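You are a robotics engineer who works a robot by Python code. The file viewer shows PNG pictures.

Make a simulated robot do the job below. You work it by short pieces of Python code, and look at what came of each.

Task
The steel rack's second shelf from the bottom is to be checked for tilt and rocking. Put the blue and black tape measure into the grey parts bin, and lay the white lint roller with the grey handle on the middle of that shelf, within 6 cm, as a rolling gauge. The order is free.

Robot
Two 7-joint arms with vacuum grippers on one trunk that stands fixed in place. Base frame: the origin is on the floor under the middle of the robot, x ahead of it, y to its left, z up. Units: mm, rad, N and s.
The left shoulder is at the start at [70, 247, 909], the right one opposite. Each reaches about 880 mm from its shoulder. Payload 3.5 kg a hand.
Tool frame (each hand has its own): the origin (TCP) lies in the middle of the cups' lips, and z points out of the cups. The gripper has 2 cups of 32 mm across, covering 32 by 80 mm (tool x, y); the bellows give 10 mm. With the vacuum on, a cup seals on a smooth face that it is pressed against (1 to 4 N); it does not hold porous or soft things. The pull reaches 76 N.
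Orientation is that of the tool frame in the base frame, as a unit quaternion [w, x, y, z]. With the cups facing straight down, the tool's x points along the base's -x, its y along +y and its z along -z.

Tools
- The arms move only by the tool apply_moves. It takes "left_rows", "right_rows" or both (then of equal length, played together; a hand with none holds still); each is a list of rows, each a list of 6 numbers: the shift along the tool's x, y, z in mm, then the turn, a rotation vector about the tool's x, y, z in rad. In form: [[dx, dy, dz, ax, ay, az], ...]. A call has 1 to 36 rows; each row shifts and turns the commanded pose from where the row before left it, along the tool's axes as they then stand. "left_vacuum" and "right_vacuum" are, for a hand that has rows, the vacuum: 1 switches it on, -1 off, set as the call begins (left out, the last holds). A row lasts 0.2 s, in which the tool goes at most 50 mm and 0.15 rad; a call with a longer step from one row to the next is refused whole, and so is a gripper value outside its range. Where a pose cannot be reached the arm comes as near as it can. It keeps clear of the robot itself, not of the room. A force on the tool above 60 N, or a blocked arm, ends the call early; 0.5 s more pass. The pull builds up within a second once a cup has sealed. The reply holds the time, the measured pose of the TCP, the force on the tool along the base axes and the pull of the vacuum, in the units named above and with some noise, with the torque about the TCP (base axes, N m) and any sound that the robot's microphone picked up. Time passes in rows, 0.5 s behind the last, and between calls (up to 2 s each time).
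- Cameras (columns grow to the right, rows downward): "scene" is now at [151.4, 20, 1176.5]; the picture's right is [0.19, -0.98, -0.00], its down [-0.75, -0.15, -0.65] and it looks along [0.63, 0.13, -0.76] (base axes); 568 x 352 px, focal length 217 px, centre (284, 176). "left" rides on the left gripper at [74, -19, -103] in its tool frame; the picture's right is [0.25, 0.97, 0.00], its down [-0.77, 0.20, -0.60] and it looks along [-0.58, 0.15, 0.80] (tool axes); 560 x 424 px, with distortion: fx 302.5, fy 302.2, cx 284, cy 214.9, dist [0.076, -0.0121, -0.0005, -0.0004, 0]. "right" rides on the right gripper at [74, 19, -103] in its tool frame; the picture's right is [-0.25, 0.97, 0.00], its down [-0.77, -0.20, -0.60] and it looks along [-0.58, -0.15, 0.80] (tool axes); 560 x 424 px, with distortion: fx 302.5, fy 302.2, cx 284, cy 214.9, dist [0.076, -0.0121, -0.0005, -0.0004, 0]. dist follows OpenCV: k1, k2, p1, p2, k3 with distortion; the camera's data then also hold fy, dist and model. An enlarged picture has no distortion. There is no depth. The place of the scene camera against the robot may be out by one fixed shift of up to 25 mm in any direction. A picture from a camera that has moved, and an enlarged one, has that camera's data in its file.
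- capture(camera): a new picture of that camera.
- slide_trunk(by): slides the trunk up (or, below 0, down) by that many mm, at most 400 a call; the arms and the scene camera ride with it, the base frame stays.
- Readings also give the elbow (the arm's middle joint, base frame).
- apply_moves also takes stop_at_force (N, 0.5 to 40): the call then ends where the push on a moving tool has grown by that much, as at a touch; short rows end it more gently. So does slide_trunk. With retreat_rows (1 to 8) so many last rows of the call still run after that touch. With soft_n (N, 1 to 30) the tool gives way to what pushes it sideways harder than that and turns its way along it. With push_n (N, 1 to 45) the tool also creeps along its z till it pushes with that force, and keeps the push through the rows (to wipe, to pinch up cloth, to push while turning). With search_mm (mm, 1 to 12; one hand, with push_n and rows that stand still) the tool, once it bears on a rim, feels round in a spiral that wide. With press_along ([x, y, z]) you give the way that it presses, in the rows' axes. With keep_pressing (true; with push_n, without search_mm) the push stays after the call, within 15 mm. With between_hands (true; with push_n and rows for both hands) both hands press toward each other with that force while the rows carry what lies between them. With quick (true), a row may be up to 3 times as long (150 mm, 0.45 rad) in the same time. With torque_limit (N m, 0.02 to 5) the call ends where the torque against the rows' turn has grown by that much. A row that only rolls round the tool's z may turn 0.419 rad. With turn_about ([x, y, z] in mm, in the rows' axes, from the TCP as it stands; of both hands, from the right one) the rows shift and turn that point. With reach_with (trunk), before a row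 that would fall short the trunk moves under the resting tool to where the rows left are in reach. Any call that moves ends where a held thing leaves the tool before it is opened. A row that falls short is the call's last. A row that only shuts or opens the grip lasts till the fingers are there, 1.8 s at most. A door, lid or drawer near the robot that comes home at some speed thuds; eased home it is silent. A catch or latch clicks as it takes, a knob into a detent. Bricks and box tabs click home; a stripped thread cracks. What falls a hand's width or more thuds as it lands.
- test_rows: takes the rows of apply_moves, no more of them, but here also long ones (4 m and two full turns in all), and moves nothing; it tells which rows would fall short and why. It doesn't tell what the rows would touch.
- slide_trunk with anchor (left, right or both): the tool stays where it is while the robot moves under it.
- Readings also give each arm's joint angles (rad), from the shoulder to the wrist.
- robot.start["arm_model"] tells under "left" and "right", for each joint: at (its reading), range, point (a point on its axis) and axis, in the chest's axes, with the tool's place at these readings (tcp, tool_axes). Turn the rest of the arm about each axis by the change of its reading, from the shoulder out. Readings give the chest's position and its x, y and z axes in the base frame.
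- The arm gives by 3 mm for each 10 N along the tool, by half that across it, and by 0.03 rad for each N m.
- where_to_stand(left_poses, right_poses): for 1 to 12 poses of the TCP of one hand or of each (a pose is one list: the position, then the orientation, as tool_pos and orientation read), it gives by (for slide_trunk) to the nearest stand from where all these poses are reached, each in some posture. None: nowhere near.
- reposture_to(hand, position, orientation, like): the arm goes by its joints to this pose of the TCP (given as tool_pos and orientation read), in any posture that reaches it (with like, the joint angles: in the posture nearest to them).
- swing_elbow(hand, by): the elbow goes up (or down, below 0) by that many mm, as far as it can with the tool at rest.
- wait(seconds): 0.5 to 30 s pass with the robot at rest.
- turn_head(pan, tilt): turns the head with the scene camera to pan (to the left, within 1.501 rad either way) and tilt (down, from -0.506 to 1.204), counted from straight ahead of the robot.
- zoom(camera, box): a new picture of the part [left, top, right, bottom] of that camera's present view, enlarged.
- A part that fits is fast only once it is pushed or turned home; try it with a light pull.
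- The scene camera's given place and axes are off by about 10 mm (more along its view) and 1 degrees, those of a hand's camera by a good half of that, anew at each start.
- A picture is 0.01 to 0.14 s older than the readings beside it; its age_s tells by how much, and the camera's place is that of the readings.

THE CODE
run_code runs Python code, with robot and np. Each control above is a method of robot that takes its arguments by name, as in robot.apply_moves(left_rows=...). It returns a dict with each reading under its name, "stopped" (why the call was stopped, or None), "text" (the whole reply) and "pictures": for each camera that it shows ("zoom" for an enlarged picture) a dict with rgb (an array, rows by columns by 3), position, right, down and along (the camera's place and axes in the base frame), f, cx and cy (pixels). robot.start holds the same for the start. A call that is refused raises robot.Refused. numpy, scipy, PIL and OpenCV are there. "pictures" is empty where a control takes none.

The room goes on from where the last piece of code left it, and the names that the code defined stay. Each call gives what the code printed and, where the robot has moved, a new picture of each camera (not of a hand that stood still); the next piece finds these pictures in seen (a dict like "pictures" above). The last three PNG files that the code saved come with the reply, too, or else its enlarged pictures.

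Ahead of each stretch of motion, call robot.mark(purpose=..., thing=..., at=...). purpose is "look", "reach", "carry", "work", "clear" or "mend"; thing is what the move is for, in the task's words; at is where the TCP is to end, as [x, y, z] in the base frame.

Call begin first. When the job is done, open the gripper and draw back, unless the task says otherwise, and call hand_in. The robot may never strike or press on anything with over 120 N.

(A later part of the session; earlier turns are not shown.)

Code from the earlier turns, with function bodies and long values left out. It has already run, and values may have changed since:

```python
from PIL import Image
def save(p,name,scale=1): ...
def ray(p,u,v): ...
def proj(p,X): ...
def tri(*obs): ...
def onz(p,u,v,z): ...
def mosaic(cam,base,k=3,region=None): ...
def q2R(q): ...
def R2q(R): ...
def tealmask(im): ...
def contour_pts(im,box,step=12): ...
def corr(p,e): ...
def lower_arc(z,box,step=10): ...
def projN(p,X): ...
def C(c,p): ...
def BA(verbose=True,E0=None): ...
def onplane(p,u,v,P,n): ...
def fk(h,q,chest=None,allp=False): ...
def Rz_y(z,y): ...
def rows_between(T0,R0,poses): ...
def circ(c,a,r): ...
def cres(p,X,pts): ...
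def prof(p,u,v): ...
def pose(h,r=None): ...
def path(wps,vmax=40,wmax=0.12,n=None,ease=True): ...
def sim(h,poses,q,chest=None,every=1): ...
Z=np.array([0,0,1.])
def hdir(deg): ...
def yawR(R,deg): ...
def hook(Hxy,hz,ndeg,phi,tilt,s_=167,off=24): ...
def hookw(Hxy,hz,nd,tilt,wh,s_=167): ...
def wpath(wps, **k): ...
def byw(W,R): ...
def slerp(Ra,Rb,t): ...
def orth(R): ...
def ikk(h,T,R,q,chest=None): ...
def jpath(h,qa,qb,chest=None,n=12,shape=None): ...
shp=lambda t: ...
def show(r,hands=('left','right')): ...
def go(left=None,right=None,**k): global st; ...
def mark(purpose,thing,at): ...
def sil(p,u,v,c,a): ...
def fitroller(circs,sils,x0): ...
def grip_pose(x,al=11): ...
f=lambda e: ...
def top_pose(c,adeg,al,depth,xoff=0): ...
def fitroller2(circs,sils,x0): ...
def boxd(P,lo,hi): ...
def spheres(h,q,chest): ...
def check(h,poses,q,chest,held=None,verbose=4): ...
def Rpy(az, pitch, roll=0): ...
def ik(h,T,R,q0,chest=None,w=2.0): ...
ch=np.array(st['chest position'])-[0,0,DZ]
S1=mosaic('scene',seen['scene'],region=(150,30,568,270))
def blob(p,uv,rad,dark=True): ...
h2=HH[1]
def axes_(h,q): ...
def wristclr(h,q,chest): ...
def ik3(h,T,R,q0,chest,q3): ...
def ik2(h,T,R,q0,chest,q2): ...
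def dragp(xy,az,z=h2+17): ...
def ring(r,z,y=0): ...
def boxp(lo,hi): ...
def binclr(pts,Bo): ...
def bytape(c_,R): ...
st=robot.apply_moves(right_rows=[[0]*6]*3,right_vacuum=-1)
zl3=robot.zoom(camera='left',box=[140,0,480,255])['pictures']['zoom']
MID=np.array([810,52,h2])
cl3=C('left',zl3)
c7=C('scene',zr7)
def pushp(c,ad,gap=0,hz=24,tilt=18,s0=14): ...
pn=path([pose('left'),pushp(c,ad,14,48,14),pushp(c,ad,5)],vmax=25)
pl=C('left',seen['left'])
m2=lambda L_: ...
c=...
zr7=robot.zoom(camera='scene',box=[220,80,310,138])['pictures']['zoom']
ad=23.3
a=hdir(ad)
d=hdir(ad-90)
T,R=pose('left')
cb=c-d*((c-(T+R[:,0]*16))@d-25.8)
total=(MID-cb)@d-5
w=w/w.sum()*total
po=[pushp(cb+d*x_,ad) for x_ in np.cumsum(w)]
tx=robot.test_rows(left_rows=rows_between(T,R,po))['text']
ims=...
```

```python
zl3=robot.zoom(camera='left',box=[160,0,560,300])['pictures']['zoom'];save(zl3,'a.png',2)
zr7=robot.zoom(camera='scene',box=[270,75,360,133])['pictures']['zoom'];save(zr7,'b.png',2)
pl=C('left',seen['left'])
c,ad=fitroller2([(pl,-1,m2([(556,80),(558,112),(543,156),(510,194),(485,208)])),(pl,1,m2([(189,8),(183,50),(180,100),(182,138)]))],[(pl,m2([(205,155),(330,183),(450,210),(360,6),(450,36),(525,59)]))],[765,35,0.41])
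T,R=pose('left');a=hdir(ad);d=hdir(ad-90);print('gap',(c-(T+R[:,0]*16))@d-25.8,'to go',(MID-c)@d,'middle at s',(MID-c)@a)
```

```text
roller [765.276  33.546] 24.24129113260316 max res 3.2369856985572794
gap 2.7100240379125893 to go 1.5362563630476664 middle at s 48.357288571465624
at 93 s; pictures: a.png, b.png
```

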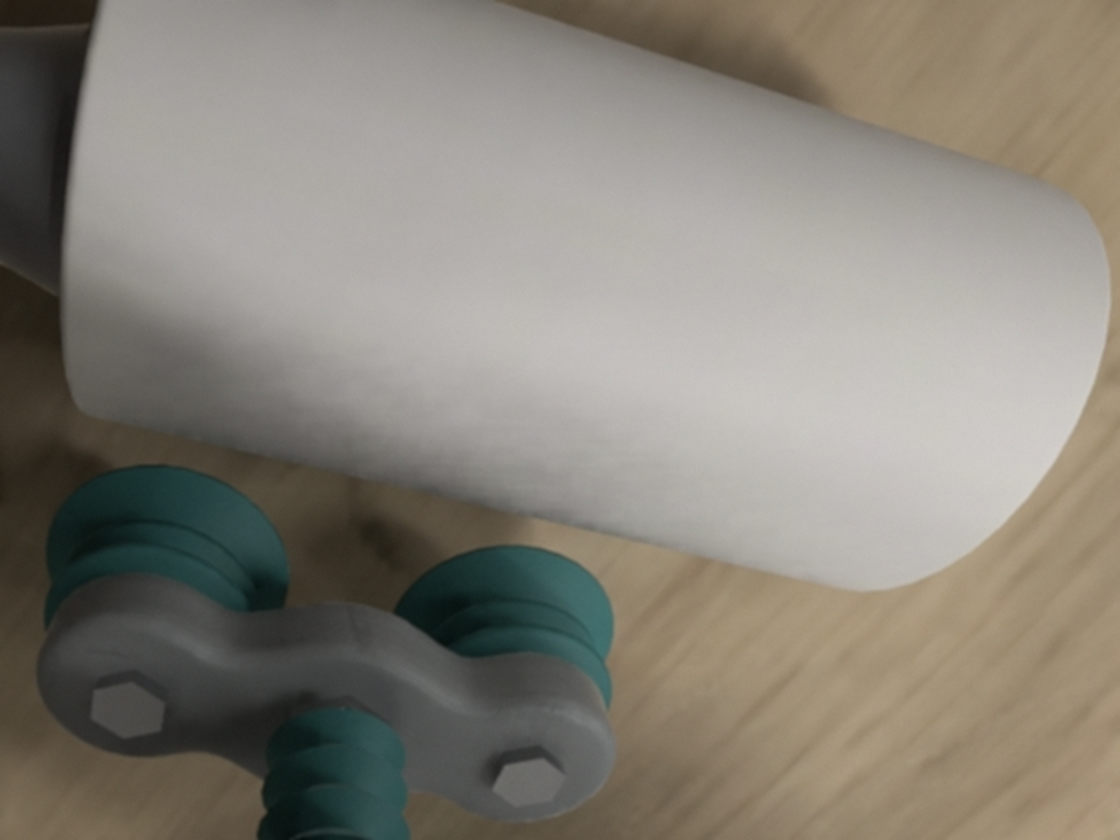

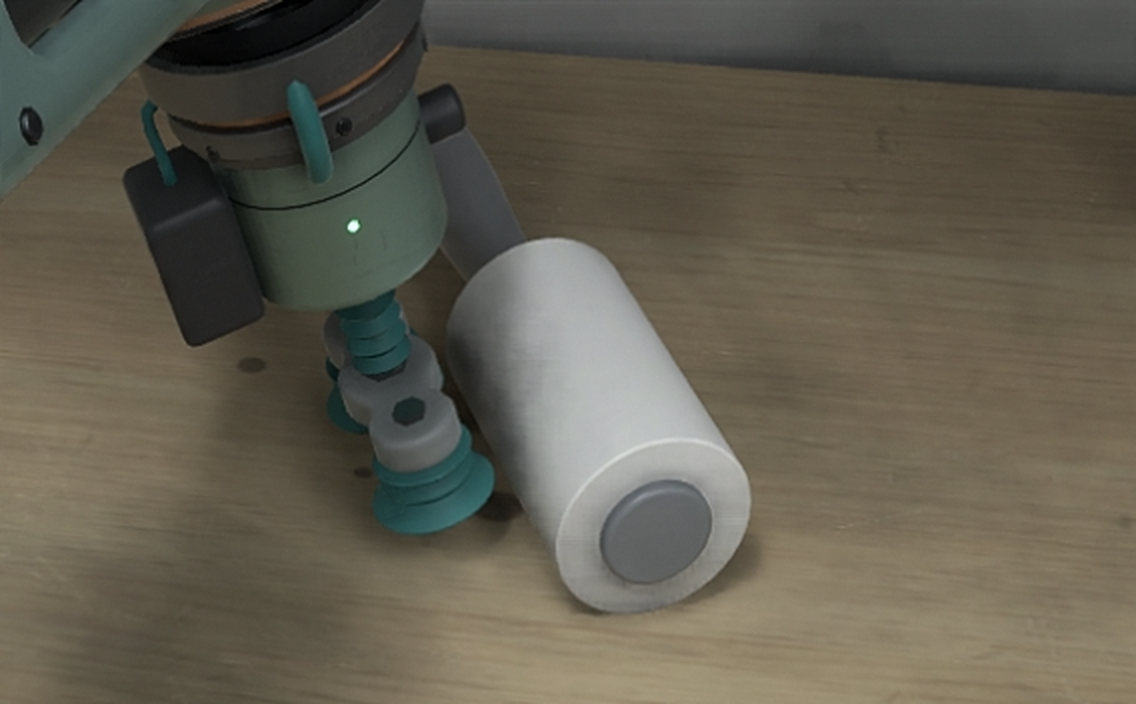

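```python
T,R=pose('left')
pq=path([(T,R),(T-d*22+Z*8,R),(T-d*55+Z*70,R),([680,185,750],R)])
check('left',pq,st['left_joint angles'],ch,verbose=0)
mark('clear','white lint roller with the grey handle',pq[-1][0])
go(left=pq)
zA=robot.zoom(camera='scene',box=[270,75,360,133])['pictures']['zoom']
st=robot.wait(seconds=4);show(st)
zB=robot.zoom(camera='scene',box=[270,75,360,133])['pictures']['zoom']
Image.fromarray(np.hstack([zA['rgb'],zB['rgb']]).astype(np.uint8)).save('a.png');save(zB,'b.png',2)
S9=mosaic('scene',robot.capture(camera='scene')['pictures']['scene'],region=(150,30,568,270))
Image.fromarray(np.vstack([S1['rgb'][150:800,450:1550],S9['rgb'][150:800,450:1550]])).save('c.png')
```

```text
{'upper': (35.7, 'j5', 6), 'shelf': (19.5, 'cup', 0), 'cab': (86.2, 'upper', 6), 'roller': (46.0, 'box', 1)}
t 95.1 stopped: None
  left_tool_pos [680.7, 184.3, 749.0]
  left_orientation [0.084, 0.825, -0.543, 0.132]
  left_contact_force [-0.4, 0.0, -0.7]
  left_wrist_torque [-0.04, 0.05, -0.06]
  left_pull 0.0
  left_joint angles [2.367, 0.185, 0.499, 1.082, 0.536, -1.138, 1.672]
  left_elbow [336.9, 298.1, 969.0]
  left joints allow a turn about the tool's z of [6.109, -2.094]
  trunk travel left (down, up) [-235.0, 605.0]
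  chest position [-0.9, -0.9, 737.7]
  head pan, tilt [0.194, 0.867]
left miss [ 0.7 -0.7 -1. ] [-0.002 -0.006  0.001]
t 99.1 stopped: None
  left_tool_pos [680.6, 184.4, 749.1]
  left_orientation [0.084, 0.825, -0.543, 0.131]
  left_contact_force [0.2, -0.3, 0.1]
  left_mean force [-0.04, -0.07, 0.07]
  left_wrist_torque [-0.03, -0.03, 0.02]
  left_pull 0.1
  left_joint angles [2.365, 0.185, 0.497, 1.08, 0.536, -1.14, 1.672]
  left_elbow [337.7, 296.3, 970.3]
  right_tool_pos [680.4, -231.0, 794.5]
  right_orientation [0.337, 0.65, 0.605, 0.313]
  right_contact_force [-0.5, 1.5, 0.1]
  right_mean force [-0.09, -0.15, -0.09]
  right_wrist_torque [0.02, 0.01, -0.01]
  right_pull 0.0
  right_joint angles [2.621, 0.374, 0.618, 1.74, 0.707, 0.065, 1.344]
  right_elbow [261.0, -362.3, 1019.8]
  trunk travel left (down, up) [-235.0, 605.0]
  chest position [-1.0, -0.9, 737.8]
  head pan, tilt [0.194, 0.867]
at 99 s; pictures: scene, left, a.png, b.png, c.png
```

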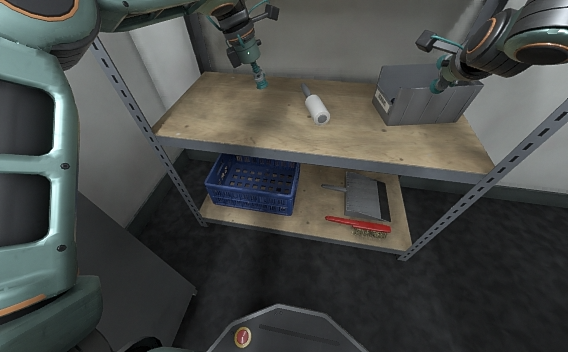

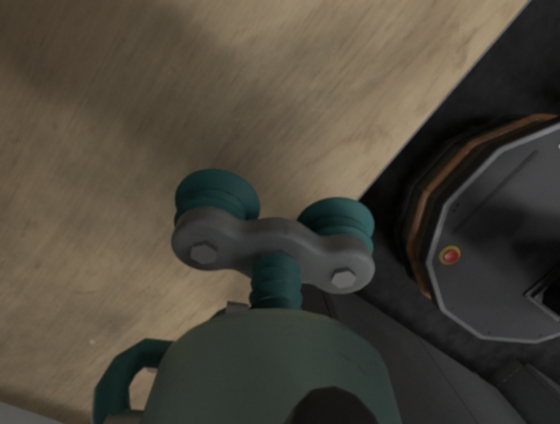

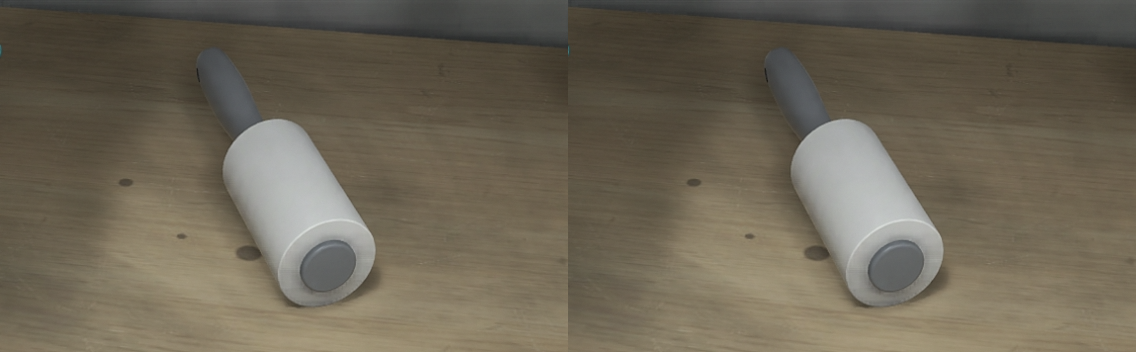

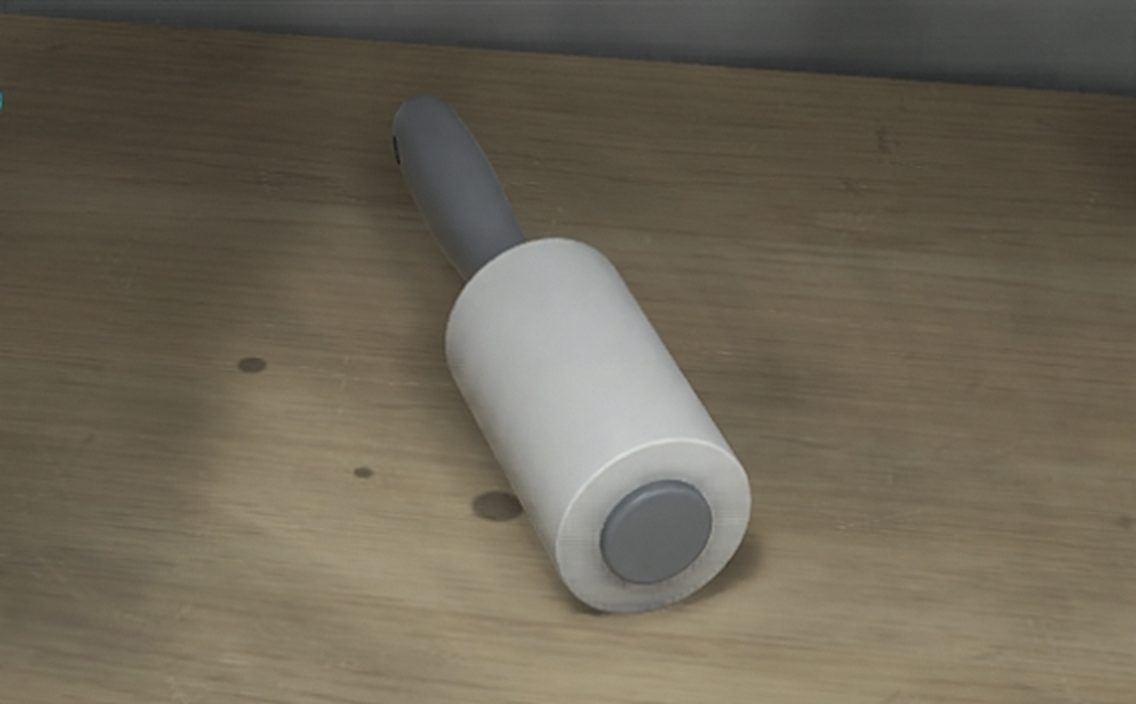

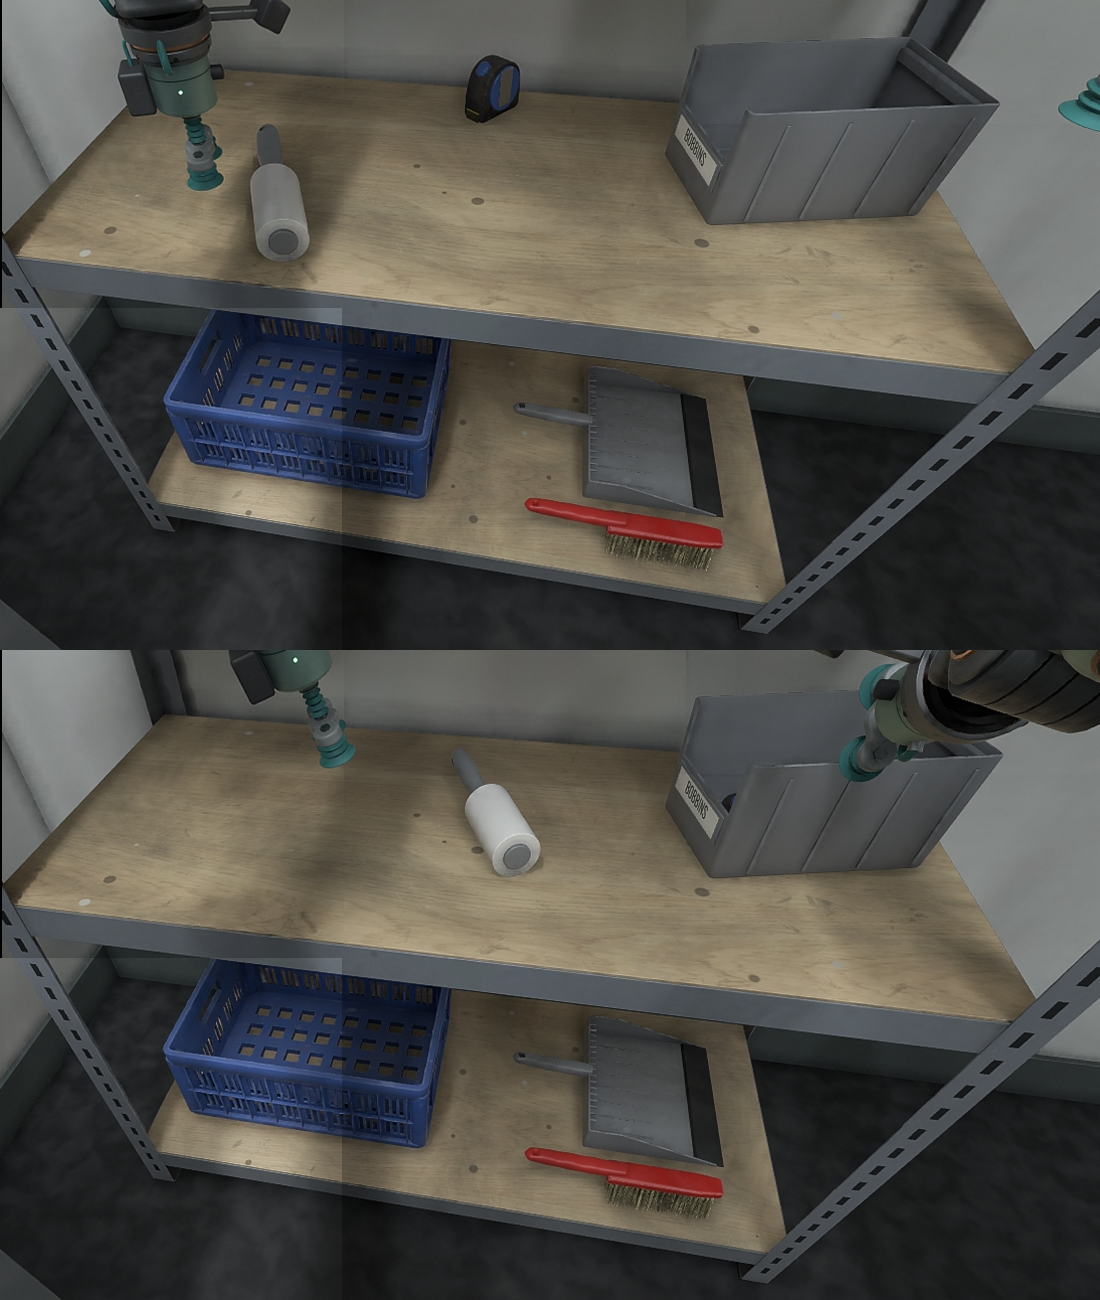

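```python
cB=C('scene',zB)
c,ad=fitroller2([(cB,-1,[(556,548),(575,492),(625,451),(685,438),(735,460),(750,505),(728,562),(680,600),(625,612),(578,596)]),(cB,1,[(446,345),(462,290),(505,252),(555,238),(595,249)])],[],[765,35,0.41])
a=hdir(ad)
for n,s_ in (('roll centre',0),('weight centre approx',30),('overall centre',64)):print(n,np.linalg.norm((c+a*s_-MID)[:2]))
print('bin shift',onz(C('scene',S9),713+450,877-650+150,h2)-onz(C('scene',S1),712+450,224+150,h2),onz(C('scene',S9),917+450,866-650+150,h2)-onz(C('scene',S1),915+450,214+150,h2))
```

```text
roller [766.058  33.529] 22.91726217158789 max res 0.6711327273323894
roll centre 47.666259831746615
weight centre approx 17.666431357437702
overall centre 16.334135939022367
bin shift [-6.966  0.253  0.   ] [-5.38  0.34  0.  ]
at 99 s; pictures: none, as the robot has not moved
```

Request:
hand_in()

```text
Handed in.
```

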